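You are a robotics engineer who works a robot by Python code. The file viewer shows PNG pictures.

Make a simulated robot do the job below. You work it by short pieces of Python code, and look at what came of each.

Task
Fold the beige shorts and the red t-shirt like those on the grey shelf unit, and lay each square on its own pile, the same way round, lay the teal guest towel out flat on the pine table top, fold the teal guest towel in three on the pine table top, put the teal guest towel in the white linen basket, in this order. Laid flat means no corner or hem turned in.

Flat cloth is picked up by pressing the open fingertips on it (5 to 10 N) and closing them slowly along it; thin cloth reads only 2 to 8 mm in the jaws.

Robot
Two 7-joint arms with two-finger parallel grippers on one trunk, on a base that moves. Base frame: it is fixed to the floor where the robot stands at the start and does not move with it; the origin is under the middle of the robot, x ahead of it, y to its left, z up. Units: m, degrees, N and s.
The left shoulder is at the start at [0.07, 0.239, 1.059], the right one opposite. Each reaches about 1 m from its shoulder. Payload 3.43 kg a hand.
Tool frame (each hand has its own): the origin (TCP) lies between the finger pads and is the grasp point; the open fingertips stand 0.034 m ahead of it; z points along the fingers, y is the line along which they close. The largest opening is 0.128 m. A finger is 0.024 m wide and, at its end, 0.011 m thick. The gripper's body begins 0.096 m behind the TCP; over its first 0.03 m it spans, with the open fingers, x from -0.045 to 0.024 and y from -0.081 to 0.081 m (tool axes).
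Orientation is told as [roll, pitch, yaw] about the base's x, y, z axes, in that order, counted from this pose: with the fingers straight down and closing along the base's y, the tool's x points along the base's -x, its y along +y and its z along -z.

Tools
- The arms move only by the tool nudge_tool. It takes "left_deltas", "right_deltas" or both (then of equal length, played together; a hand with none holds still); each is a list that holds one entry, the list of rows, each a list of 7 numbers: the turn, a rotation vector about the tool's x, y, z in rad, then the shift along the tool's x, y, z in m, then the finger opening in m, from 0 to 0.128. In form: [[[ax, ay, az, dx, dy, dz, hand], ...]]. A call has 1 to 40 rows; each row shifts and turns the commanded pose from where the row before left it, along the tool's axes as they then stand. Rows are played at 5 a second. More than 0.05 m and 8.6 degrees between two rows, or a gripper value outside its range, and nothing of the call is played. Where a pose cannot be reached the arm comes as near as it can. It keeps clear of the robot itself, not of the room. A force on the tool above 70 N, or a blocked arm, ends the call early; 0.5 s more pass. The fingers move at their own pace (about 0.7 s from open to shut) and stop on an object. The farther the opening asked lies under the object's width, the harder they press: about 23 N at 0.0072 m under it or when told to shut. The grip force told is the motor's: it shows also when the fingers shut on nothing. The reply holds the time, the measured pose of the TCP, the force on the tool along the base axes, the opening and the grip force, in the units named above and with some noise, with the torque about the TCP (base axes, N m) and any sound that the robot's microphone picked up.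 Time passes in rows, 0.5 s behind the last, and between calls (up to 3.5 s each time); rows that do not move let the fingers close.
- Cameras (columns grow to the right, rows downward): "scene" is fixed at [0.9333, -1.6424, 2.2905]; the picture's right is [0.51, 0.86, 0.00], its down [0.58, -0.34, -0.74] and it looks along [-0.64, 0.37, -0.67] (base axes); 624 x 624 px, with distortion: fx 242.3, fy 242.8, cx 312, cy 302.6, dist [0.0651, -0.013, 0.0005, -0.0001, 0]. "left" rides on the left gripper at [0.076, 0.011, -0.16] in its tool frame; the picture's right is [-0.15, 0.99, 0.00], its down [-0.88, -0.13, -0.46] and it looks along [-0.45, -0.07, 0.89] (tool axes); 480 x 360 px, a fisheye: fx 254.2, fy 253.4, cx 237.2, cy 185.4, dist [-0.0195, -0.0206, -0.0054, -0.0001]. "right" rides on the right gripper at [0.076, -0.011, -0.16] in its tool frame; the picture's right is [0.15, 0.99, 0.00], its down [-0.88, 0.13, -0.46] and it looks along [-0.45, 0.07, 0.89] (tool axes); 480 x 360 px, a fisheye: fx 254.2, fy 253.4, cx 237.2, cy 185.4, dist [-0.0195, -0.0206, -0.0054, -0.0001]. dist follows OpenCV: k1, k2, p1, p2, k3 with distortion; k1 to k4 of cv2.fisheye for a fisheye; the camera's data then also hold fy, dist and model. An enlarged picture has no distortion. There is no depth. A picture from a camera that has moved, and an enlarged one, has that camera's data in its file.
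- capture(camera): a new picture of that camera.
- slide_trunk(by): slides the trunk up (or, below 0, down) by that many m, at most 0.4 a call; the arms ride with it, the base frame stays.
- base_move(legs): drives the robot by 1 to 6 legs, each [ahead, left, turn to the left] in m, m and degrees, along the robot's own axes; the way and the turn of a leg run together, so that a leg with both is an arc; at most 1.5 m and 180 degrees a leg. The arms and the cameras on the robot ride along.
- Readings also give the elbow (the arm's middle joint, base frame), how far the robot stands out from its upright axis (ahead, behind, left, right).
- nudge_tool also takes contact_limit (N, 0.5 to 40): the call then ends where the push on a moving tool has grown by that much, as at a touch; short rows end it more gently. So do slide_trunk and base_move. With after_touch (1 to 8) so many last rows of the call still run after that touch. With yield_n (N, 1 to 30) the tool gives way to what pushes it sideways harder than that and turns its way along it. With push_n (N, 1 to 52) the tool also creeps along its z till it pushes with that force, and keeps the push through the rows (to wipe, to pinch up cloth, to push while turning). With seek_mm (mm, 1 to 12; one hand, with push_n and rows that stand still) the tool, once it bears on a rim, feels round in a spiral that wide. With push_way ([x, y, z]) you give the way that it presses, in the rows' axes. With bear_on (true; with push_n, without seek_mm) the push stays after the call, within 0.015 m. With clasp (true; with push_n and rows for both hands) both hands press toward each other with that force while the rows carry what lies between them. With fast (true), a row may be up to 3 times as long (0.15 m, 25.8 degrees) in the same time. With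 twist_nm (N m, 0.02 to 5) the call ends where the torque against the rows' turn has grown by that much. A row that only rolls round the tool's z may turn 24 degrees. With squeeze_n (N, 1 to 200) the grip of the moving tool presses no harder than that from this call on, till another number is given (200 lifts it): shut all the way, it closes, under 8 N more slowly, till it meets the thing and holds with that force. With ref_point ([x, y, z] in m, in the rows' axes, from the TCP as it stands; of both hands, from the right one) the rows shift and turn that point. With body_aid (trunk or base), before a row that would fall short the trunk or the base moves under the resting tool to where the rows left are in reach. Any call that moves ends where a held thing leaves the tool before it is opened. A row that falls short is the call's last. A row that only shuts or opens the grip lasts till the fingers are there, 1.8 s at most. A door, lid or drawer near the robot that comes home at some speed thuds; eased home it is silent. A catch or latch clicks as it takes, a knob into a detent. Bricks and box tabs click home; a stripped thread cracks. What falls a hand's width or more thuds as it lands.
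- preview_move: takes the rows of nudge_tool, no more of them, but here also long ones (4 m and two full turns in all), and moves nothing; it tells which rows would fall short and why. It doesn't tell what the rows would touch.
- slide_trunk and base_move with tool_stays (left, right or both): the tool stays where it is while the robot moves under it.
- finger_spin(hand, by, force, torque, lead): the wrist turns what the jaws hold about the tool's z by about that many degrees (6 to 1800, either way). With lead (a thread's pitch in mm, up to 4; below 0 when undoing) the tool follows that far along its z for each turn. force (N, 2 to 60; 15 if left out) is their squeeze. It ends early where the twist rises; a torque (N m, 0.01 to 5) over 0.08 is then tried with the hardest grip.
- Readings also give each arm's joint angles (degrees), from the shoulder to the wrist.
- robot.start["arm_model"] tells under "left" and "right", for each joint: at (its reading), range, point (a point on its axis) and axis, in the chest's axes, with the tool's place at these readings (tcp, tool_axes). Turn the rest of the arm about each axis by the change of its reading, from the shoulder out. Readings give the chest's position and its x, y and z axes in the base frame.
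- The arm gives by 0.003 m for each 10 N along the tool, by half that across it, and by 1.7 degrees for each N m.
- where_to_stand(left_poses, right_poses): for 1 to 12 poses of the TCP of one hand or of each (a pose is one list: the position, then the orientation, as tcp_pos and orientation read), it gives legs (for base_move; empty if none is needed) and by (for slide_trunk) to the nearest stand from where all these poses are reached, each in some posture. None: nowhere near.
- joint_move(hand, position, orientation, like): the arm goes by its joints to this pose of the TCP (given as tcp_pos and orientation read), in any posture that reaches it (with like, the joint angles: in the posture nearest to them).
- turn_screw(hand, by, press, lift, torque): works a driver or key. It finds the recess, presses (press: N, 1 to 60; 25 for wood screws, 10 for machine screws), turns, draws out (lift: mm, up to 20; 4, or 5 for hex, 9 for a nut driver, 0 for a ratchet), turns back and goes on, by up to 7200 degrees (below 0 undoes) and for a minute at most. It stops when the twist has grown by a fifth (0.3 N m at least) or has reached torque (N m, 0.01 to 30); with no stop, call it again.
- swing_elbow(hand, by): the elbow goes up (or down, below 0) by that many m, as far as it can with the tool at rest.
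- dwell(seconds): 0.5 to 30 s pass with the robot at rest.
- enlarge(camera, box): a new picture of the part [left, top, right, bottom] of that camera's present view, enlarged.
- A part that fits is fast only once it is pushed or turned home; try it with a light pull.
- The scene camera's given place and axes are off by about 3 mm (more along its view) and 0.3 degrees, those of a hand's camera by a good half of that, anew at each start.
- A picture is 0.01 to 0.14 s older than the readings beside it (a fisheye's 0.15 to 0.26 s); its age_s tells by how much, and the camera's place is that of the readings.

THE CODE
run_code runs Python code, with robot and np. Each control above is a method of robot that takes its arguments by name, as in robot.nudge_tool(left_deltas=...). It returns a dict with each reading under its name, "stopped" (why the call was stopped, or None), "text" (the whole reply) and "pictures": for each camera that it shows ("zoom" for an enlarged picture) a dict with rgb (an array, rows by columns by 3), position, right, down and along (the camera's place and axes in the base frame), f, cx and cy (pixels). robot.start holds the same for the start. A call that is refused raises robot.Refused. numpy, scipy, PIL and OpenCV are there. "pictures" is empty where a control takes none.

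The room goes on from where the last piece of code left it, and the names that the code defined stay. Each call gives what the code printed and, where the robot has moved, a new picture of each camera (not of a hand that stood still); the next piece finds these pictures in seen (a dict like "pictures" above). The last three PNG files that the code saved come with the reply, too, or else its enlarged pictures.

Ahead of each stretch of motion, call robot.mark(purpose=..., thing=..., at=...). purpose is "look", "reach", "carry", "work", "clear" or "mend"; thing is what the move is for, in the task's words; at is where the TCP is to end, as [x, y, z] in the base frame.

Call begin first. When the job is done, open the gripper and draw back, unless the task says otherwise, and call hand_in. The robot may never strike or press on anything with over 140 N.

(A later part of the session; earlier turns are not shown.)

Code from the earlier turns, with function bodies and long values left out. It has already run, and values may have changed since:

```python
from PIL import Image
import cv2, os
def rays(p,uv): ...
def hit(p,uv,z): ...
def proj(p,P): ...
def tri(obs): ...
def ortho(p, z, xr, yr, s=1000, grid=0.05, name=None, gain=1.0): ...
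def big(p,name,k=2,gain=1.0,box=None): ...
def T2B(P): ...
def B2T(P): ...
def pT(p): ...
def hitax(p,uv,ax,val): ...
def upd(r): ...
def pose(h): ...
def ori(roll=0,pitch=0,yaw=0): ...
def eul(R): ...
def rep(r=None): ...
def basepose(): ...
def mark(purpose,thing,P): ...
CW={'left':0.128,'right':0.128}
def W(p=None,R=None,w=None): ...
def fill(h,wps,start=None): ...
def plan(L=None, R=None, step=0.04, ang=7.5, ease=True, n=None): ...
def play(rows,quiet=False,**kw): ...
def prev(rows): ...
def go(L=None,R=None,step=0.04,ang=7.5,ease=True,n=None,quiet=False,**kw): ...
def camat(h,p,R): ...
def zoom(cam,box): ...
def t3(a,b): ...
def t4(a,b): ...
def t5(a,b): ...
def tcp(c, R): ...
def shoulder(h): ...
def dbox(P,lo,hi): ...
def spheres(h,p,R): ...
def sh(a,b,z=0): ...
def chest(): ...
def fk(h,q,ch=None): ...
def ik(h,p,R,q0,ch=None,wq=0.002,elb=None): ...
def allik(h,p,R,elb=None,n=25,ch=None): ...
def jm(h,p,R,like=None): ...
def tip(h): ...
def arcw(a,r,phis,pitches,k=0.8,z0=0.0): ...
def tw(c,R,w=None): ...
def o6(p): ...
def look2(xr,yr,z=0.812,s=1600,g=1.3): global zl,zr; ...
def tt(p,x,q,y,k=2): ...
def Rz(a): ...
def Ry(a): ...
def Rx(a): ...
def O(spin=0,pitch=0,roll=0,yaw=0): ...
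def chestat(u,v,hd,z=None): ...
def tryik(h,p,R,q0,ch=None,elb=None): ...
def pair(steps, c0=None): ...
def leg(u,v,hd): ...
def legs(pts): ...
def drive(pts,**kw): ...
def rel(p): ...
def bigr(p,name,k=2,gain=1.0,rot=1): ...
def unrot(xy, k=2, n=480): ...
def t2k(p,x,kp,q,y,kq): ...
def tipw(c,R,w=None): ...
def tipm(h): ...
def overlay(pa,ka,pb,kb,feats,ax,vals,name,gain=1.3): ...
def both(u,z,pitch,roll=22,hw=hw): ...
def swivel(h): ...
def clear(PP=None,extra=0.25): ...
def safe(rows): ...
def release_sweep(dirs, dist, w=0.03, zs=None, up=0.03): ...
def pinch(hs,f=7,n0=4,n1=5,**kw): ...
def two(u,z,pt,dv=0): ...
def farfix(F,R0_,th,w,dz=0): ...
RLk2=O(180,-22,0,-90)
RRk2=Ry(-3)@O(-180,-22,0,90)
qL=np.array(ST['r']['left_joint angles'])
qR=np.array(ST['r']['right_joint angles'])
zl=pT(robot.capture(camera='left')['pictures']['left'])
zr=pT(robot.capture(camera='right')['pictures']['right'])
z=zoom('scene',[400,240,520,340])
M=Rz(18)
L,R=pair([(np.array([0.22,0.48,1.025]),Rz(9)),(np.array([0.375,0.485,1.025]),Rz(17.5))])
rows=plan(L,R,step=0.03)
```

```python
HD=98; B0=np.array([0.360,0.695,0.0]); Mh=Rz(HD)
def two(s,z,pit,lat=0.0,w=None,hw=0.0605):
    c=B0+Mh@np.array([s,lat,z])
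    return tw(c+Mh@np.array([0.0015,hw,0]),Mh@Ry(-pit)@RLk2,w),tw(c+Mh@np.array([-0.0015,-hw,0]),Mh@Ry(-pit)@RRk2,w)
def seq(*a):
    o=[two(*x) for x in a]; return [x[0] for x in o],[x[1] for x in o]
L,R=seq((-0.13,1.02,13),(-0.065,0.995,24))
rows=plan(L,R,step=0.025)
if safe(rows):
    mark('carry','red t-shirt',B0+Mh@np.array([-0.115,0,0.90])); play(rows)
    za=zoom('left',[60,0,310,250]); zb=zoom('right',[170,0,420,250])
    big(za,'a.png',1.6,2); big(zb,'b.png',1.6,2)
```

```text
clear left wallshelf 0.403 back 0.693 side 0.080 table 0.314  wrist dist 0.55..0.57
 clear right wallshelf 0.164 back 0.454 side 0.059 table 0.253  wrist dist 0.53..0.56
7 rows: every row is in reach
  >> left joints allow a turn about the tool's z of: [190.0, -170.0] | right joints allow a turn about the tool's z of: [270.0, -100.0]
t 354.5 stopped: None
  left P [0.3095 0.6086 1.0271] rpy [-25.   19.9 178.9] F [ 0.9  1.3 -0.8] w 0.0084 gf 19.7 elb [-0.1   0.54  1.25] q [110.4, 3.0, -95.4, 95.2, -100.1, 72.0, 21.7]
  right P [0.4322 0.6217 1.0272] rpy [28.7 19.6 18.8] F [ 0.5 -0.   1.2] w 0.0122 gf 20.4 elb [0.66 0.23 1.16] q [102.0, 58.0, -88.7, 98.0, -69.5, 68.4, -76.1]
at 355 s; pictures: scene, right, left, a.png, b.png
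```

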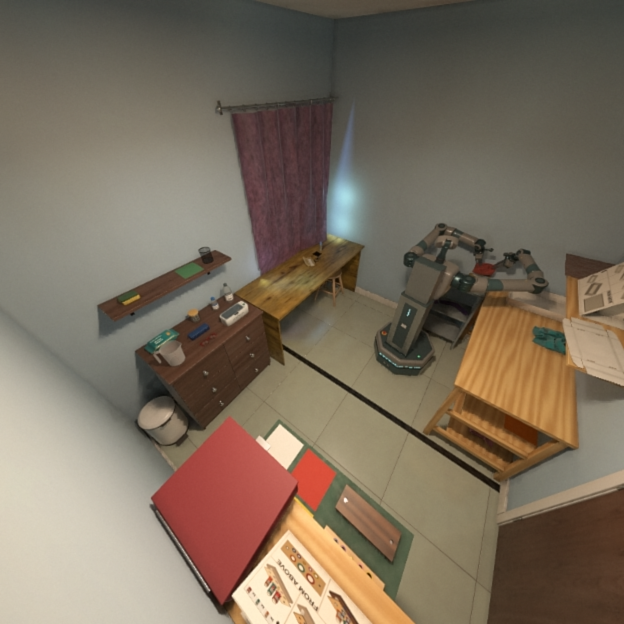

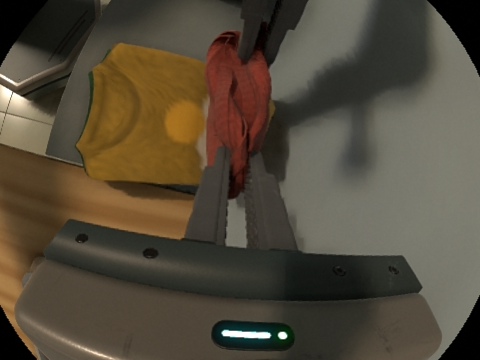

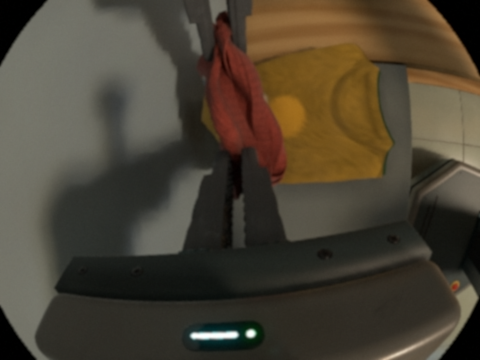

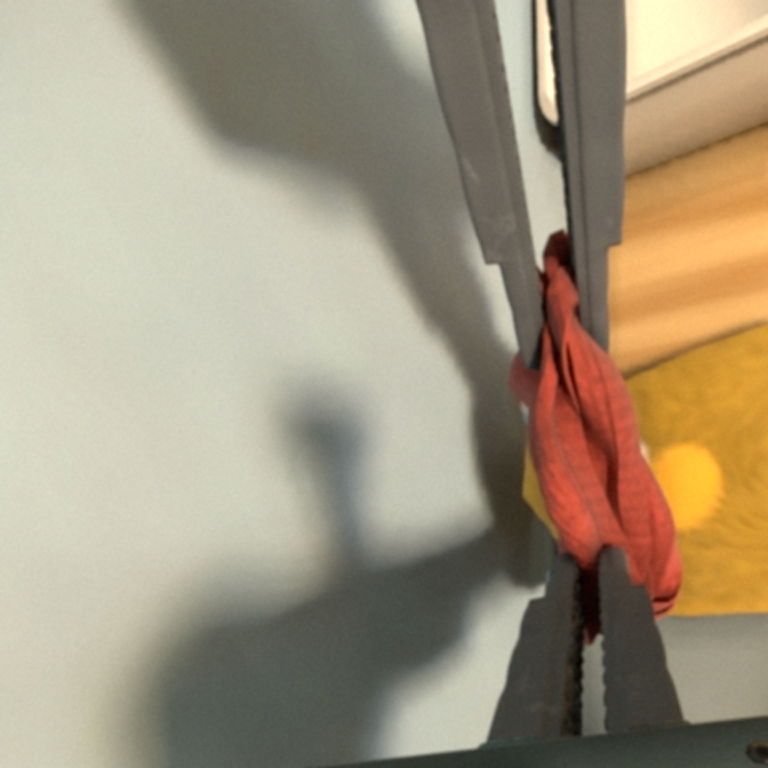

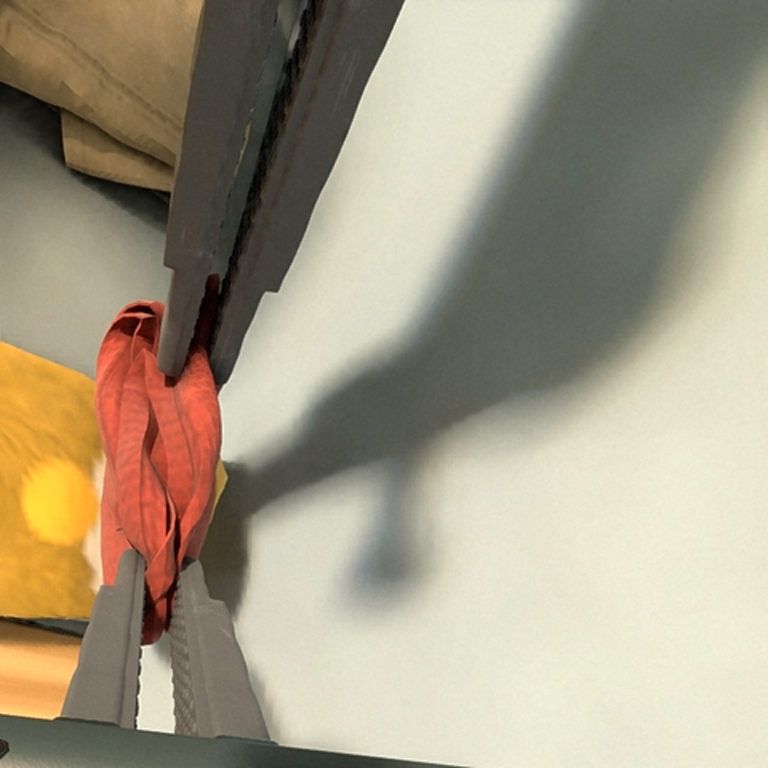

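```python
look2((0.22,0.54),(0.42,0.74),z=0.855,s=2000,g=1.5)
zy_l,zy_r=zl,zr
L,R=seq((-0.050,0.958,24),(-0.070,0.93,23),(-0.096,0.897,19),(-0.117,0.870,12))
rows=plan(L,R,step=0.012)
print(safe(rows))
im=np.array(Image.open('o2.png')); 
def dr(im,pts,xr,yr,s,col=(255,0,255)):
    q=np.array([[(yr[1]-p[1])*s,(xr[1]-p[0])*s] for p in pts]).round().astype(np.int32); cv2.polylines(im,[q],True,col,1); return im
rect=[B0+Mh@np.array(x) for x in [(0,0.085,0),(0,-0.085,0),(-0.215,-0.085,0),(-0.215,0.085,0)]]
Image.fromarray(dr(im,rect,(0.22,0.54),(0.42,0.74),2000)).save('o2.png')
```

```text
clear left wallshelf 0.406 back 0.695 side 0.065 table 0.228  wrist dist 0.55..0.57
 clear right wallshelf 0.168 back 0.456 side 0.044 table 0.149  wrist dist 0.54..0.56
14 rows: every row is in reach
True
at 355 s; pictures: scene, o1.png, o2.png
```

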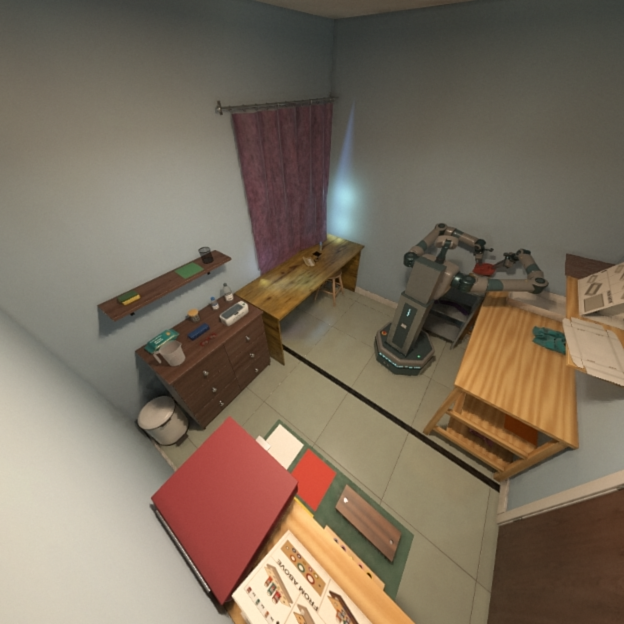

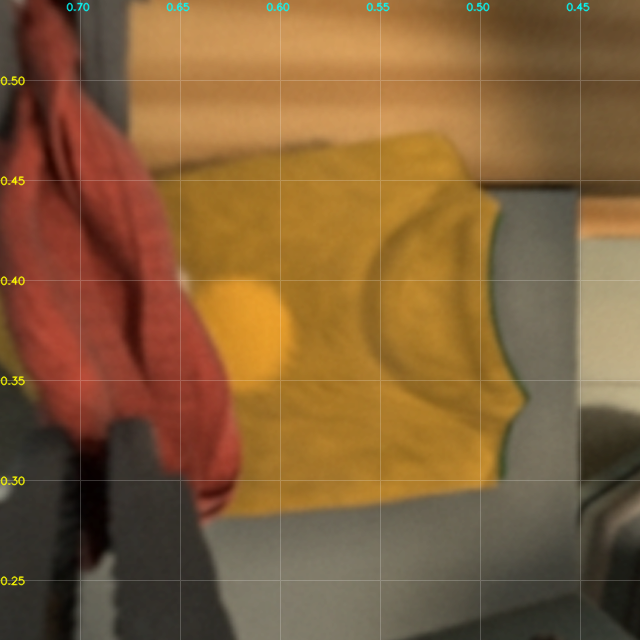

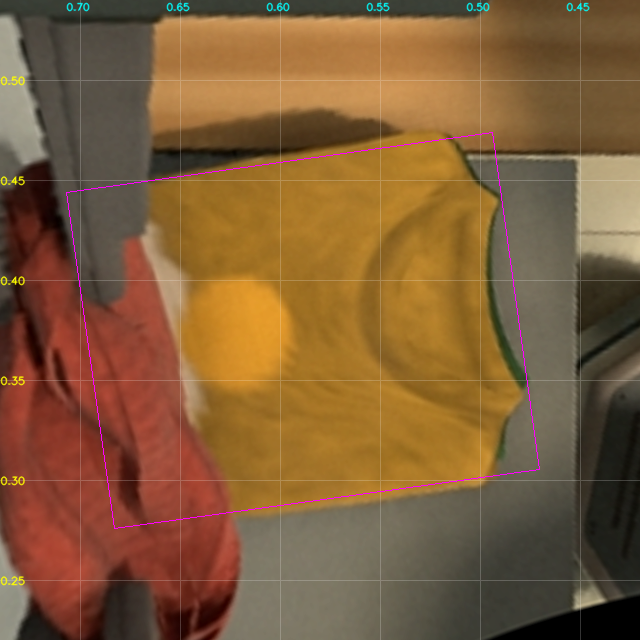

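```python
play(rows)
za=zoom('left',[60,0,340,250]); zb=zoom('right',[150,0,430,250])
big(za,'a.png',1.6,1.8); big(zb,'b.png',1.6,1.8)
im=ortho(zb,0.88,(0.22,0.54),(0.42,0.74),s=2000,gain=1.8); Image.fromarray(dr(im,rect,(0.22,0.54),(0.42,0.74),2000)).save('o2.png')
```

```text
>> left joints allow a turn about the tool's z of: [200.0, -170.0] | right joints allow a turn about the tool's z of: [260.0, -100.0]
t 358.8 stopped: None
  left P [0.3153 0.566  0.9052] rpy [ -13.2   21.6 -177. ] F [1.1 2.  1. ] w 0.0084 gf 19.9 elb [-0.1   0.57  1.17] q [99.2, 2.8, -98.6, 98.6, -103.7, 65.9, 28.1]
  right P [0.4397 0.5773 0.9053] rpy [16.2 21.2 13.7] F [-0.7 -0.   2.4] w 0.0123 gf 20.6 elb [0.67 0.22 1.12] q [94.9, 59.9, -94.8, 101.4, -71.8, 67.5, -74.4]
at 359 s; pictures: scene, right, left, a.png, b.png, o2.png
```

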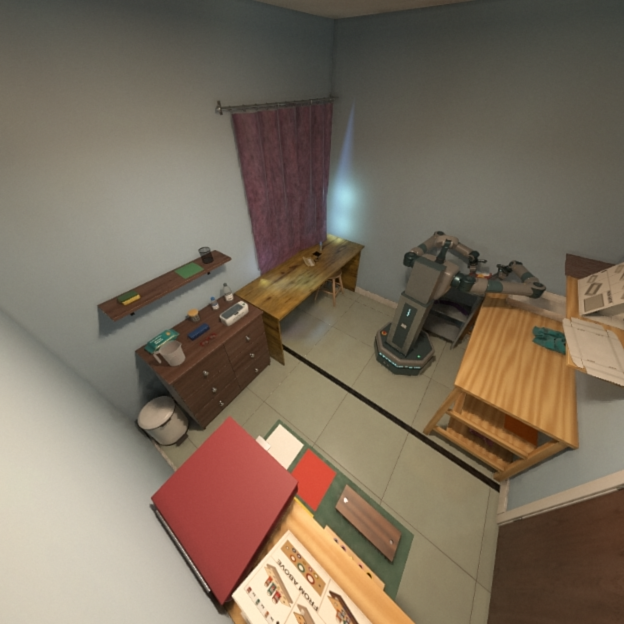

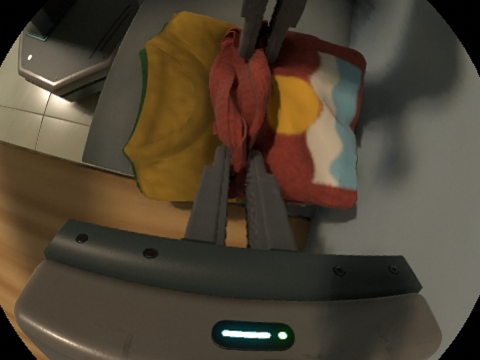

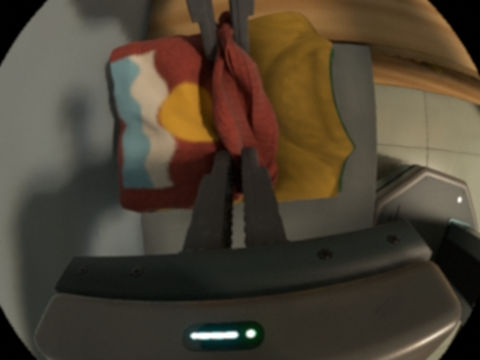

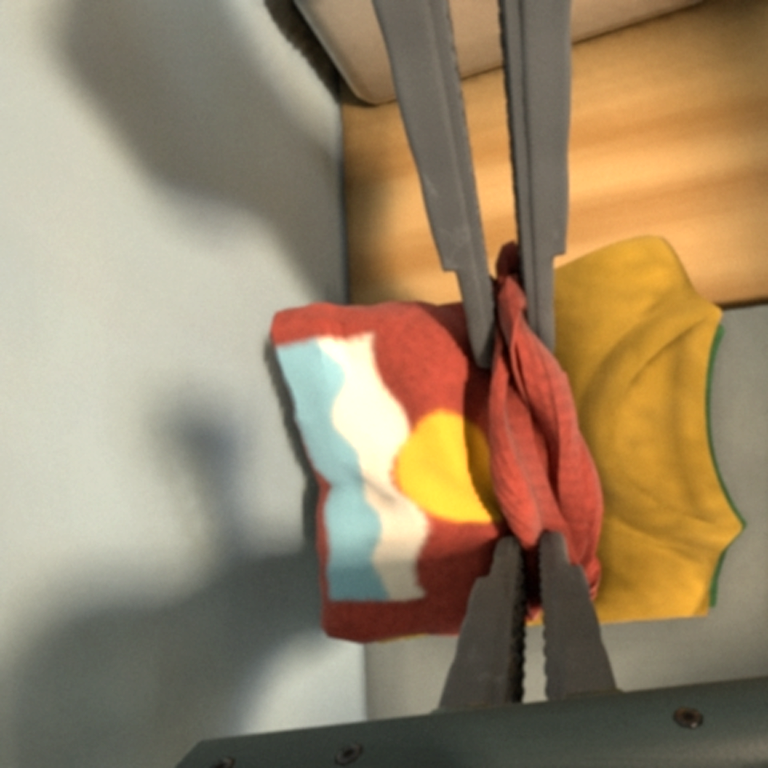

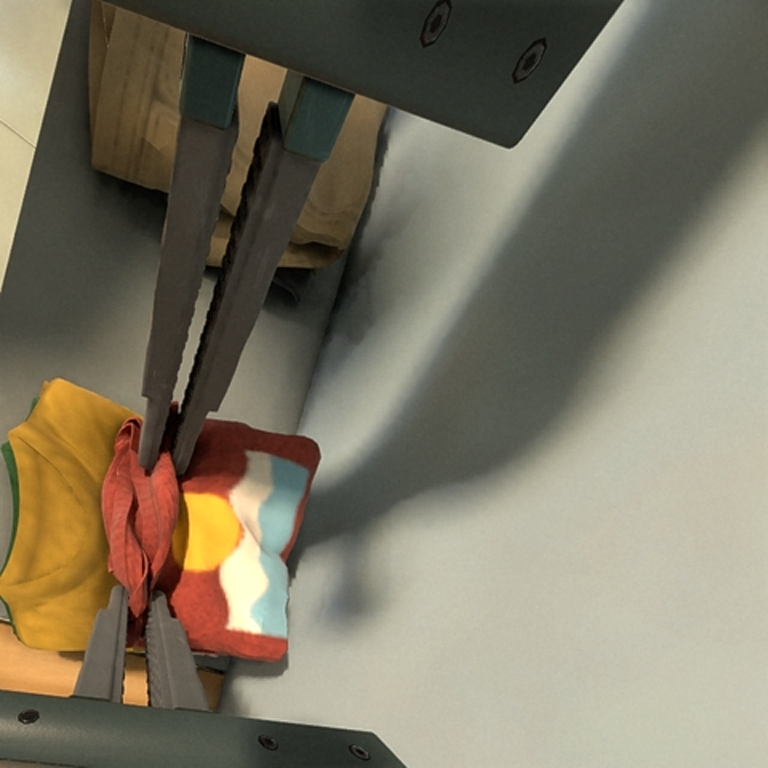

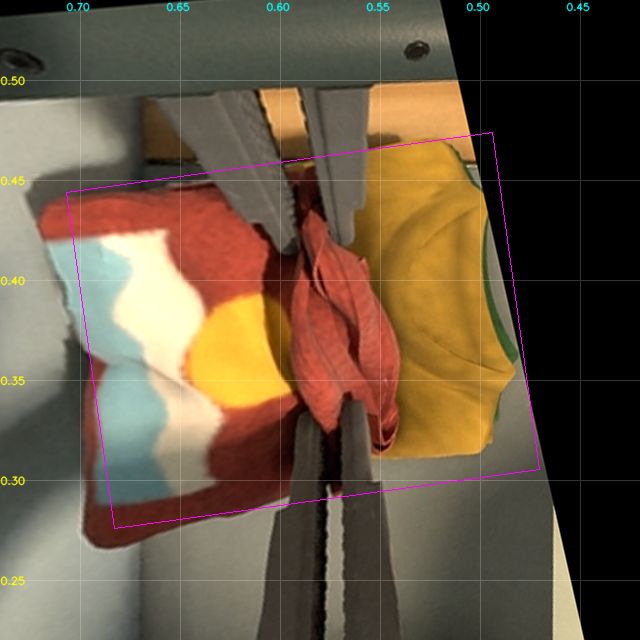

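```python
def toP(X): return (Mh.T@(np.array(X)-B0)).round(3)
for nm,a,b in [('print FR',(277,346),(286,637)),('print FL',(330,599),(309,471)),('print NR',(373,334),(226,629)),('print NL',(424,598),(246,450)),('yellow collar L',(745,523),(7,435)),('yellow collar R',(722,310),(-1,578))]:
    X,e=tri([(za,(a[0]/1.6,a[1]/1.6)),(zb,(b[0]/1.6,b[1]/1.6))]); print(nm,X,e,toP(X))
print(toP(tip('left')),toP(tip('right')))
print('yellow print',[toP(x) for x in [(0.43,0.702,.855),(0.298,0.688,.855)]])
z=zoom('scene',[460,255,510,305]); big(z,'c.png',1.4,1.5)
```

```text
print FR [0.4215 0.6847 0.9102] [0.0012, 0.0012] [-0.019 -0.059  0.91 ]
print FL [0.3046 0.6728 0.9002] [0.0012, 0.0012] [-0.014  0.058  0.9  ]
print NR [0.4271 0.6435 0.8978] [0.0016, 0.0016] [-0.06  -0.059  0.898]
print NL [0.3053 0.6259 0.8897] [0.0011, 0.0011] [-0.061  0.064  0.89 ]
yellow collar L [0.3419 0.4748 0.8477] [0.0016, 0.0016] [-0.216  0.049  0.848]
yellow collar R [0.4342 0.4919 0.8609] [0.002, 0.002] [-0.211 -0.045  0.861]
[-0.114  0.061  0.87 ] [-0.118 -0.061  0.871]
yellow print [array([-0.003, -0.07 ,  0.855]), array([0.002, 0.062, 0.855])]
at 359 s; pictures: c.png
```

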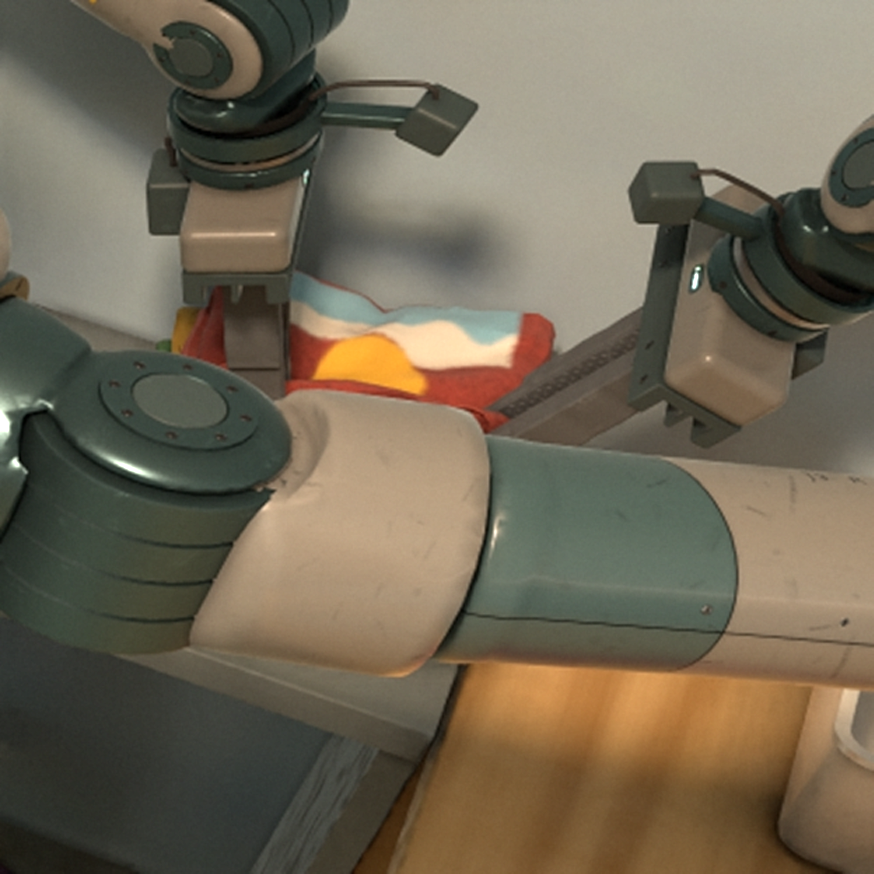

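```python
def ff(h,Fs,lat,z,pit,w):
    Rb=RLk2 if h=='left' else O(-180,-22,0,90)
    Mx=Mh@Ry(-pit); F=B0+Mh@np.array([Fs,lat,z])
    return tw(F+Mx@np.array([-w/2,0,0]),Mx@Rb,w)
CW['left']=0.008;CW['right']=0.012
L=[ff('left',-0.110,0.061,0.869,9,0.016),ff('left',-0.110,0.061,0.868,4,0.042),ff('left',-0.110,0.061,0.868,3,0.078)]
R=[ff('right',-0.112,-0.061,0.870,11,0.02),ff('right',-0.112,-0.061,0.869,5,0.048),ff('right',-0.112,-0.061,0.869,3,0.088)]
rows=plan(L,R,step=0.007,ang=3)
if safe(rows):
    mark('work','red t-shirt',B0+Mh@np.array([-0.15,0,0.90])); play(rows)
    za=zoom('left',[60,0,380,280]); zb=zoom('right',[100,0,420,280])
    big(za,'a.png',1.8,1.8); big(zb,'b.png',1.8,1.8)
    im=ortho(zb,0.875,(0.22,0.54),(0.42,0.74),s=2000,gain=1.8); Image.fromarray(dr(im,rect,(0.22,0.54),(0.42,0.74),2000)).save('o2.png')
```

```text
clear left wallshelf 0.419 back 0.696 side 0.095 table 0.228  wrist dist 0.55..0.56
 clear right wallshelf 0.177 back 0.457 side 0.071 table 0.149  wrist dist 0.54..0.56
8 rows: every row is in reach
  >> left joints allow a turn about the tool's z of: [190.0, -150.0] | right joints allow a turn about the tool's z of: [260.0, -100.0]
t 361.0 stopped: None
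  left P [0.3191 0.5362 0.9013] rpy [  -3.6   22.1 -172.9] F [-0.3  2.2  0.9] w 0.0779 gf 0.2 elb [-0.1   0.57  1.16] q [96.8, 3.3, -95.7, 98.3, -97.3, 65.2, 27.4]
  right P [0.4437 0.5473 0.9026] rpy [ 3.5 21.9  9.5] F [-0.  -0.3  1.9] w 0.0877 gf 0.2 elb [0.66 0.23 1.13] q [96.1, 58.0, -96.0, 98.8, -67.4, 78.1, -72.2]
at 361 s; pictures: scene, right, left, a.png, b.png, o2.png
```

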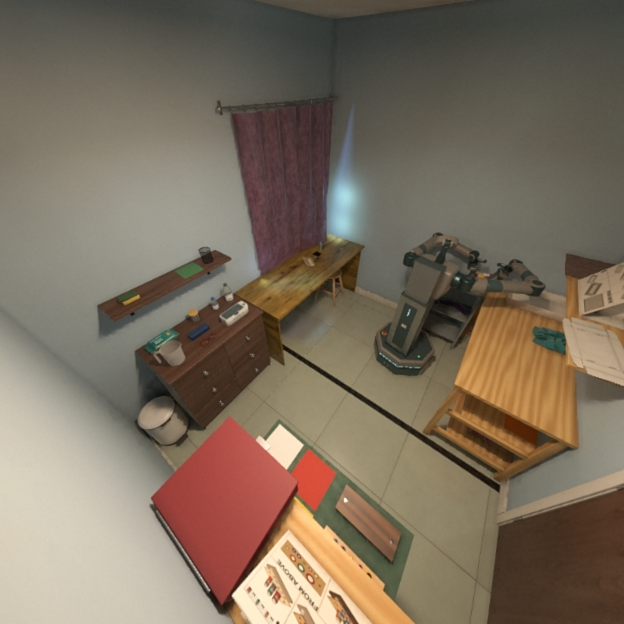

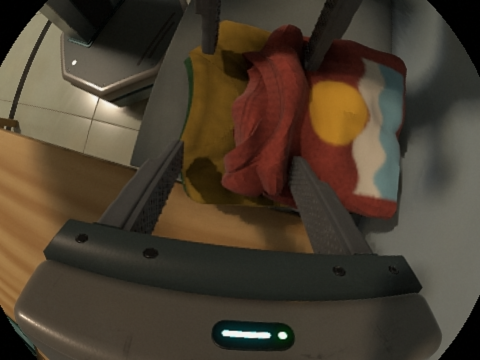

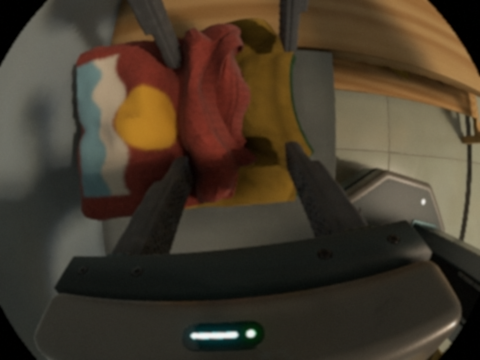

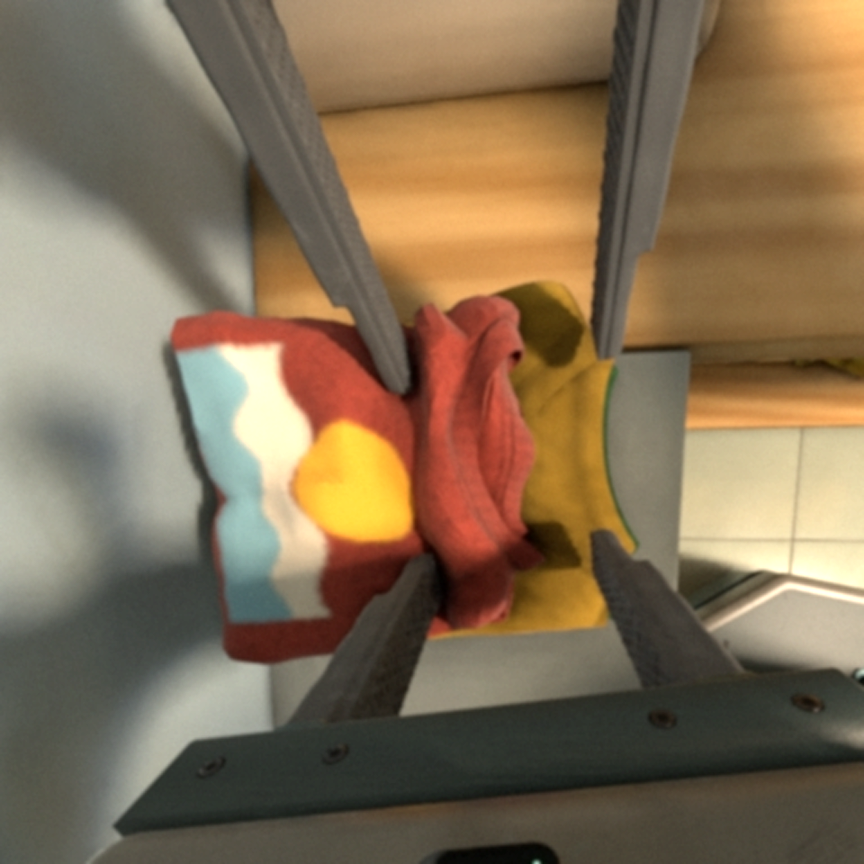

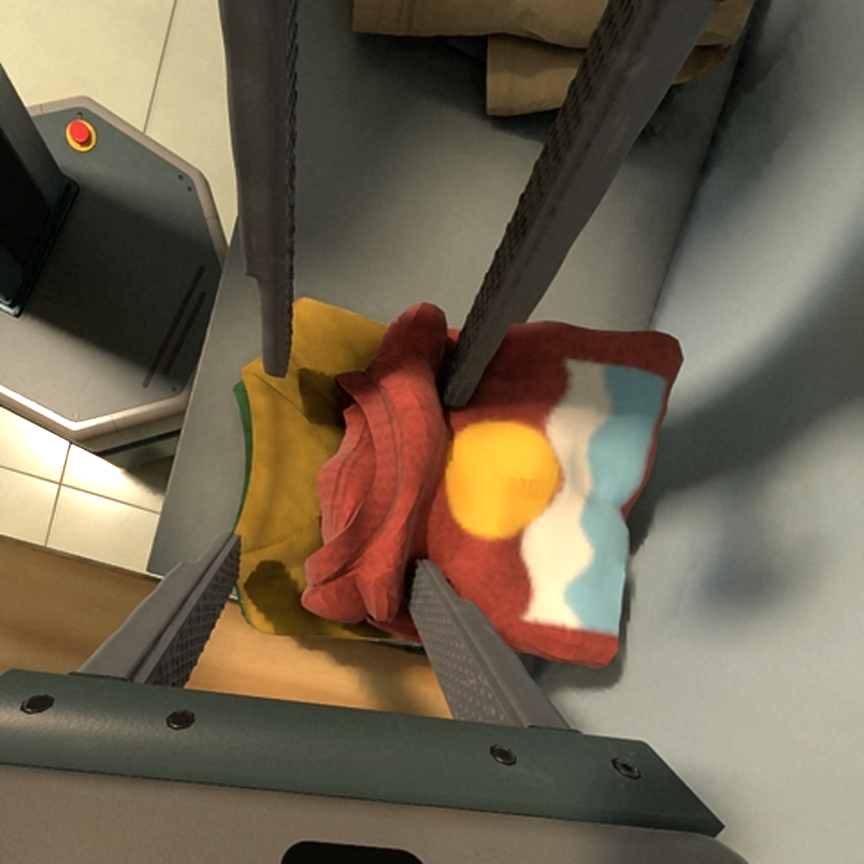

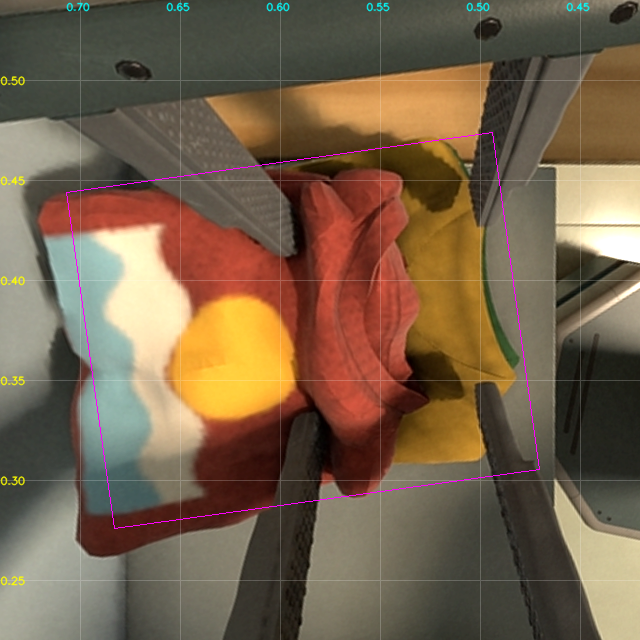

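```python
za=zoom('left',[160,10,300,220]); zb=zoom('right',[200,10,330,220])
big(za,'a.png',2,2.0); big(zb,'b.png',2,2.0); z=zoom('scene',[465,262,500,297]); big(z,'c.png',1.4,1.6)
```

```text
at 361 s; pictures: a.png, b.png, c.png
```

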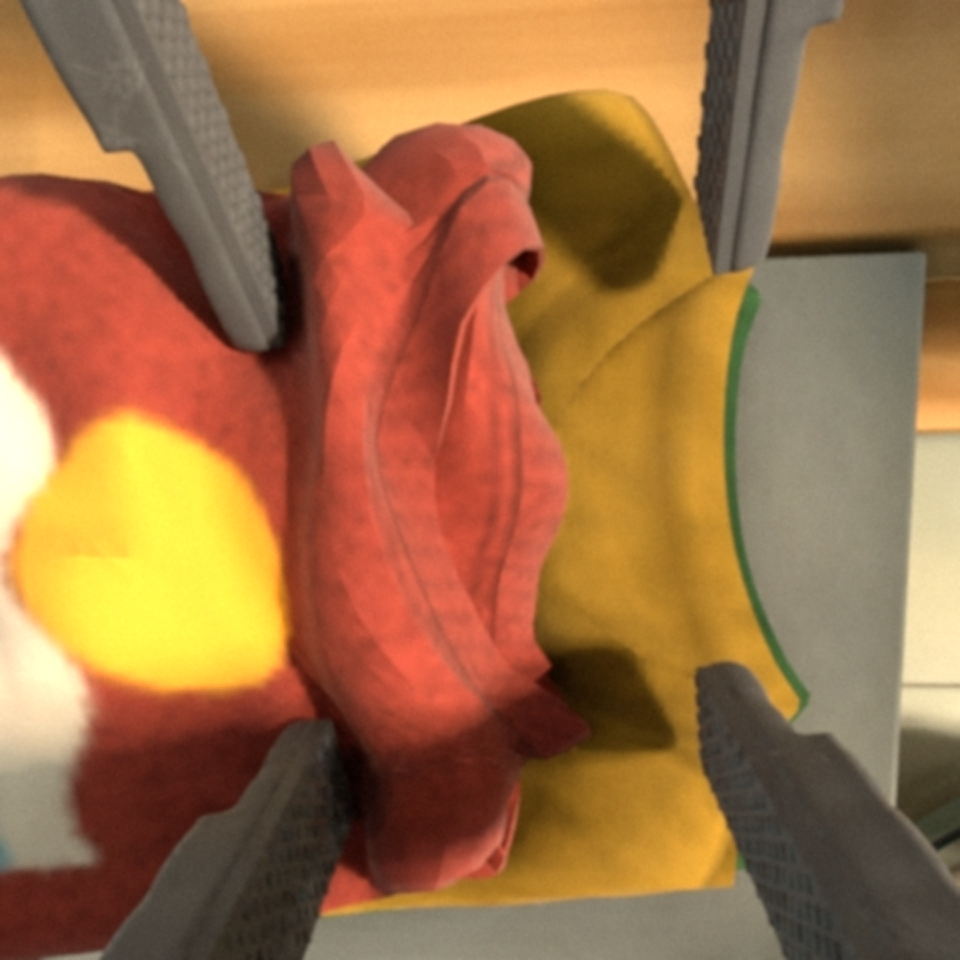

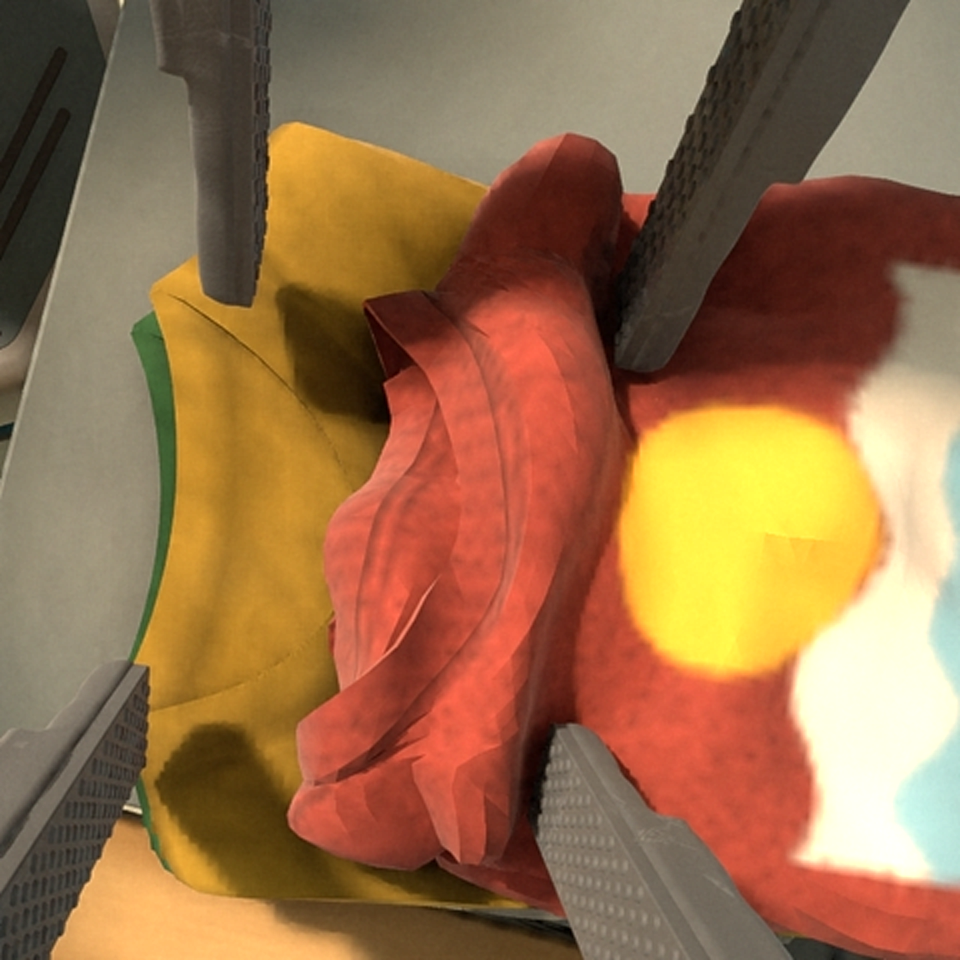

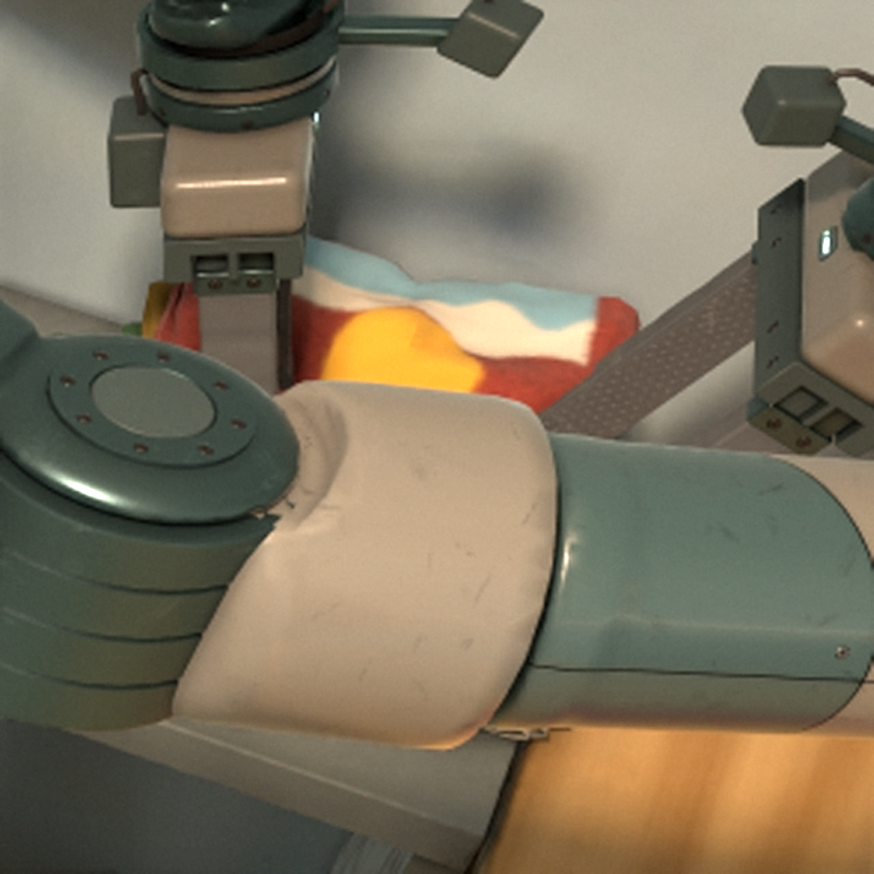

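```python
L=[ff('left',-0.110,0.061,0.867,4,0.045),ff('left',-0.110,0.061,0.867,6,0.016)]
R=[ff('right',-0.112,-0.061,0.868,4,0.048),ff('right',-0.112,-0.061,0.868,6,0.018)]
rows=plan(L,R,step=0.008,ang=3,ease=False)
for h in rows: rows[h]+= [[0,0,0,0,0,0,0.0]]
if safe(rows):
    mark('mend','red t-shirt',B0+Mh@np.array([-0.115,0,0.90])); play(rows)
    tl,tr=tip('left'),tip('right'); print(toP(tl),toP(tr))
    zl=pT(robot.capture(camera='left')['pictures']['left']); zr=pT(robot.capture(camera='right')['pictures']['right'])
    big(zl,'a.png',2,1.8); big(zr,'b.png',2,1.8)
```

```text
clear left wallshelf 0.419 back 0.696 side 0.088 table 0.232  wrist dist 0.56..0.57
 clear right wallshelf 0.178 back 0.459 side 0.059 table 0.158  wrist dist 0.55..0.57
6 rows: every row is in reach
  >> left joints allow a turn about the tool's z of: [190.0, -150.0] | right joints allow a turn about the tool's z of: [260.0, -100.0]
t 363.6 stopped: None
  left P [0.315  0.566  0.9025] rpy [  -6.1   21.7 -174.4] F [0.7 1.  0.6] w 0.0086 gf 19.8 elb [-0.11  0.57  1.16] q [97.4, 3.9, -96.8, 95.4, -97.1, 64.7, 23.0]
  right P [0.4389 0.5798 0.9026] rpy [ 6.3 21.6 10.4] F [ 0.  -1.5  2.3] w 0.0116 gf 23.1 elb [0.65 0.25 1.13] q [96.0, 55.0, -96.3, 94.8, -67.9, 75.8, -74.0]
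[-0.118  0.061  0.867] [-0.121 -0.061  0.867]
at 364 s; pictures: scene, right, left, a.png, b.png
```

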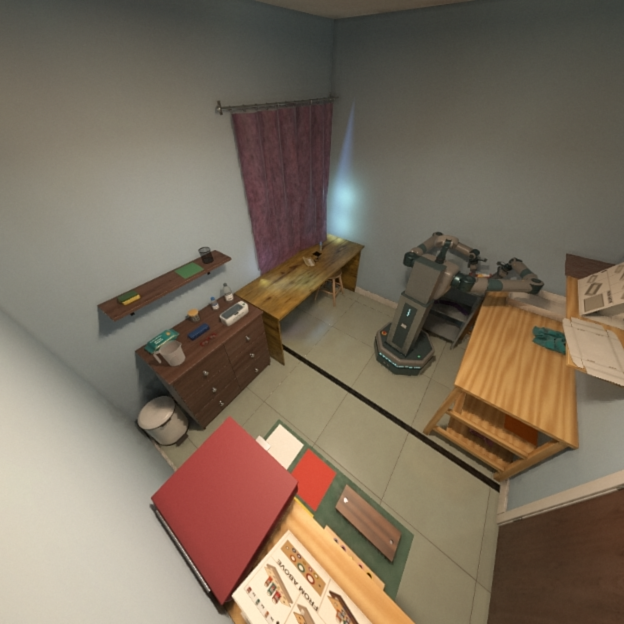

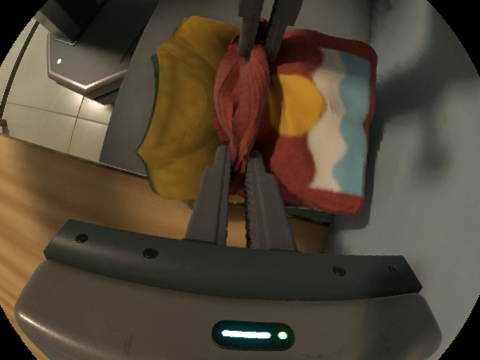

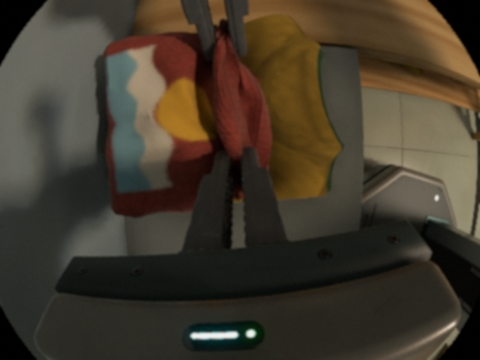

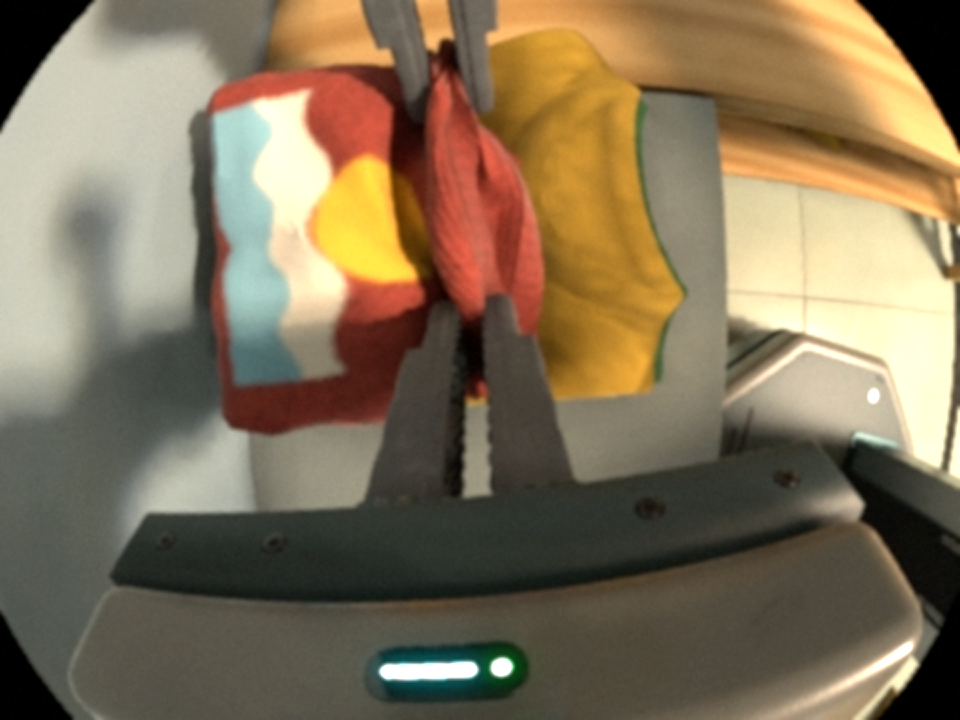

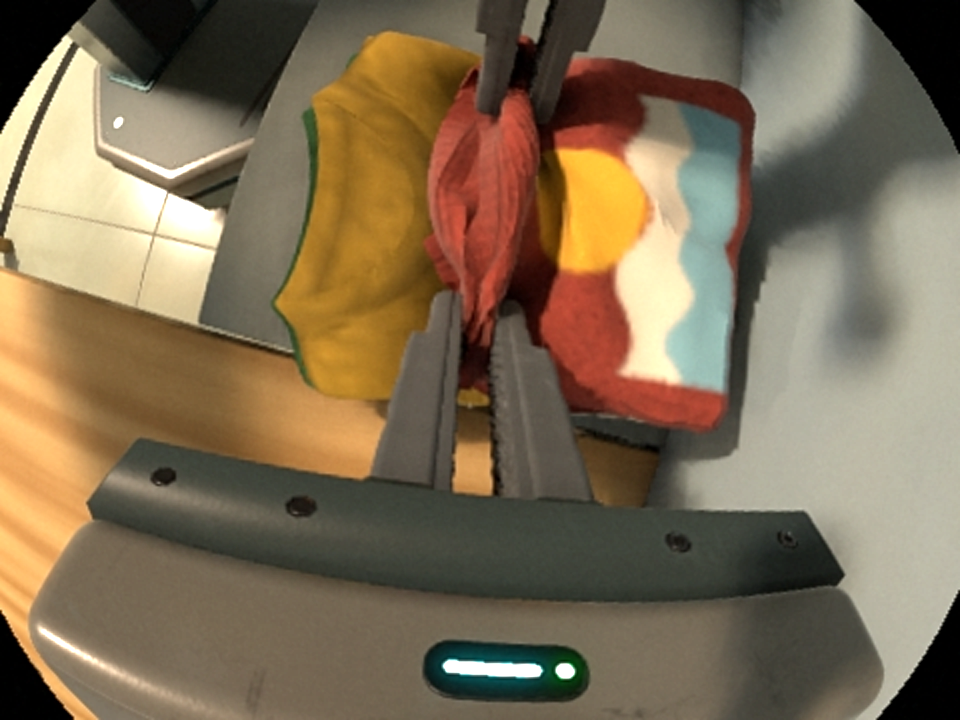

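```python
L=[ff('left',-0.116,0.061,0.892,6,0.0),ff('left',-0.16,0.061,0.897,6,0.0),ff('left',-0.188,0.061,0.885,6,0.0),ff('left',-0.190,0.061,0.868,6,0.0)]
R=[ff('right',-0.119,-0.061,0.892,6,0.0),ff('right',-0.162,-0.061,0.897,6,0.0),ff('right',-0.19,-0.061,0.885,6,0.0),ff('right',-0.192,-0.061,0.868,6,0.0)]
rows=plan(L,R,step=0.014)
if safe(rows):
    mark('mend','red t-shirt',B0+Mh@np.array([-0.19,0,0.90])); play(rows)
    zl=pT(robot.capture(camera='left')['pictures']['left']); zr=pT(robot.capture(camera='right')['pictures']['right'])
    big(zl,'a.png',2,1.8); big(zr,'b.png',2,1.8)
```

```text
clear left wallshelf 0.408 back 0.689 side 0.086 table 0.227  wrist dist 0.53..0.57
 clear right wallshelf 0.167 back 0.452 side 0.057 table 0.159  wrist dist 0.52..0.58
10 rows: every row is in reach
  >> left joints allow a turn about the tool's z of: [210.0, -140.0] | right joints allow a turn about the tool's z of: [260.0, -100.0]
t 368.7 stopped: None
  left P [0.3245 0.4943 0.9038] rpy [  -6.3   22.1 -174.5] F [0.3 1.7 1.1] w 0.0085 gf 20.2 elb [-0.08  0.56  1.17] q [99.2, 0.6, -97.1, 103.8, -100.7, 65.7, 35.7]
  right P [0.4495 0.5096 0.9043] rpy [ 6.7 22.  10.5] F [-0.2 -0.8  2.8] w 0.0116 gf 23.2 elb [0.68 0.19 1.13] q [97.1, 64.3, -96.6, 106.9, -68.7, 75.1, -71.1]
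at 369 s; pictures: scene, right, left, a.png, b.png
```

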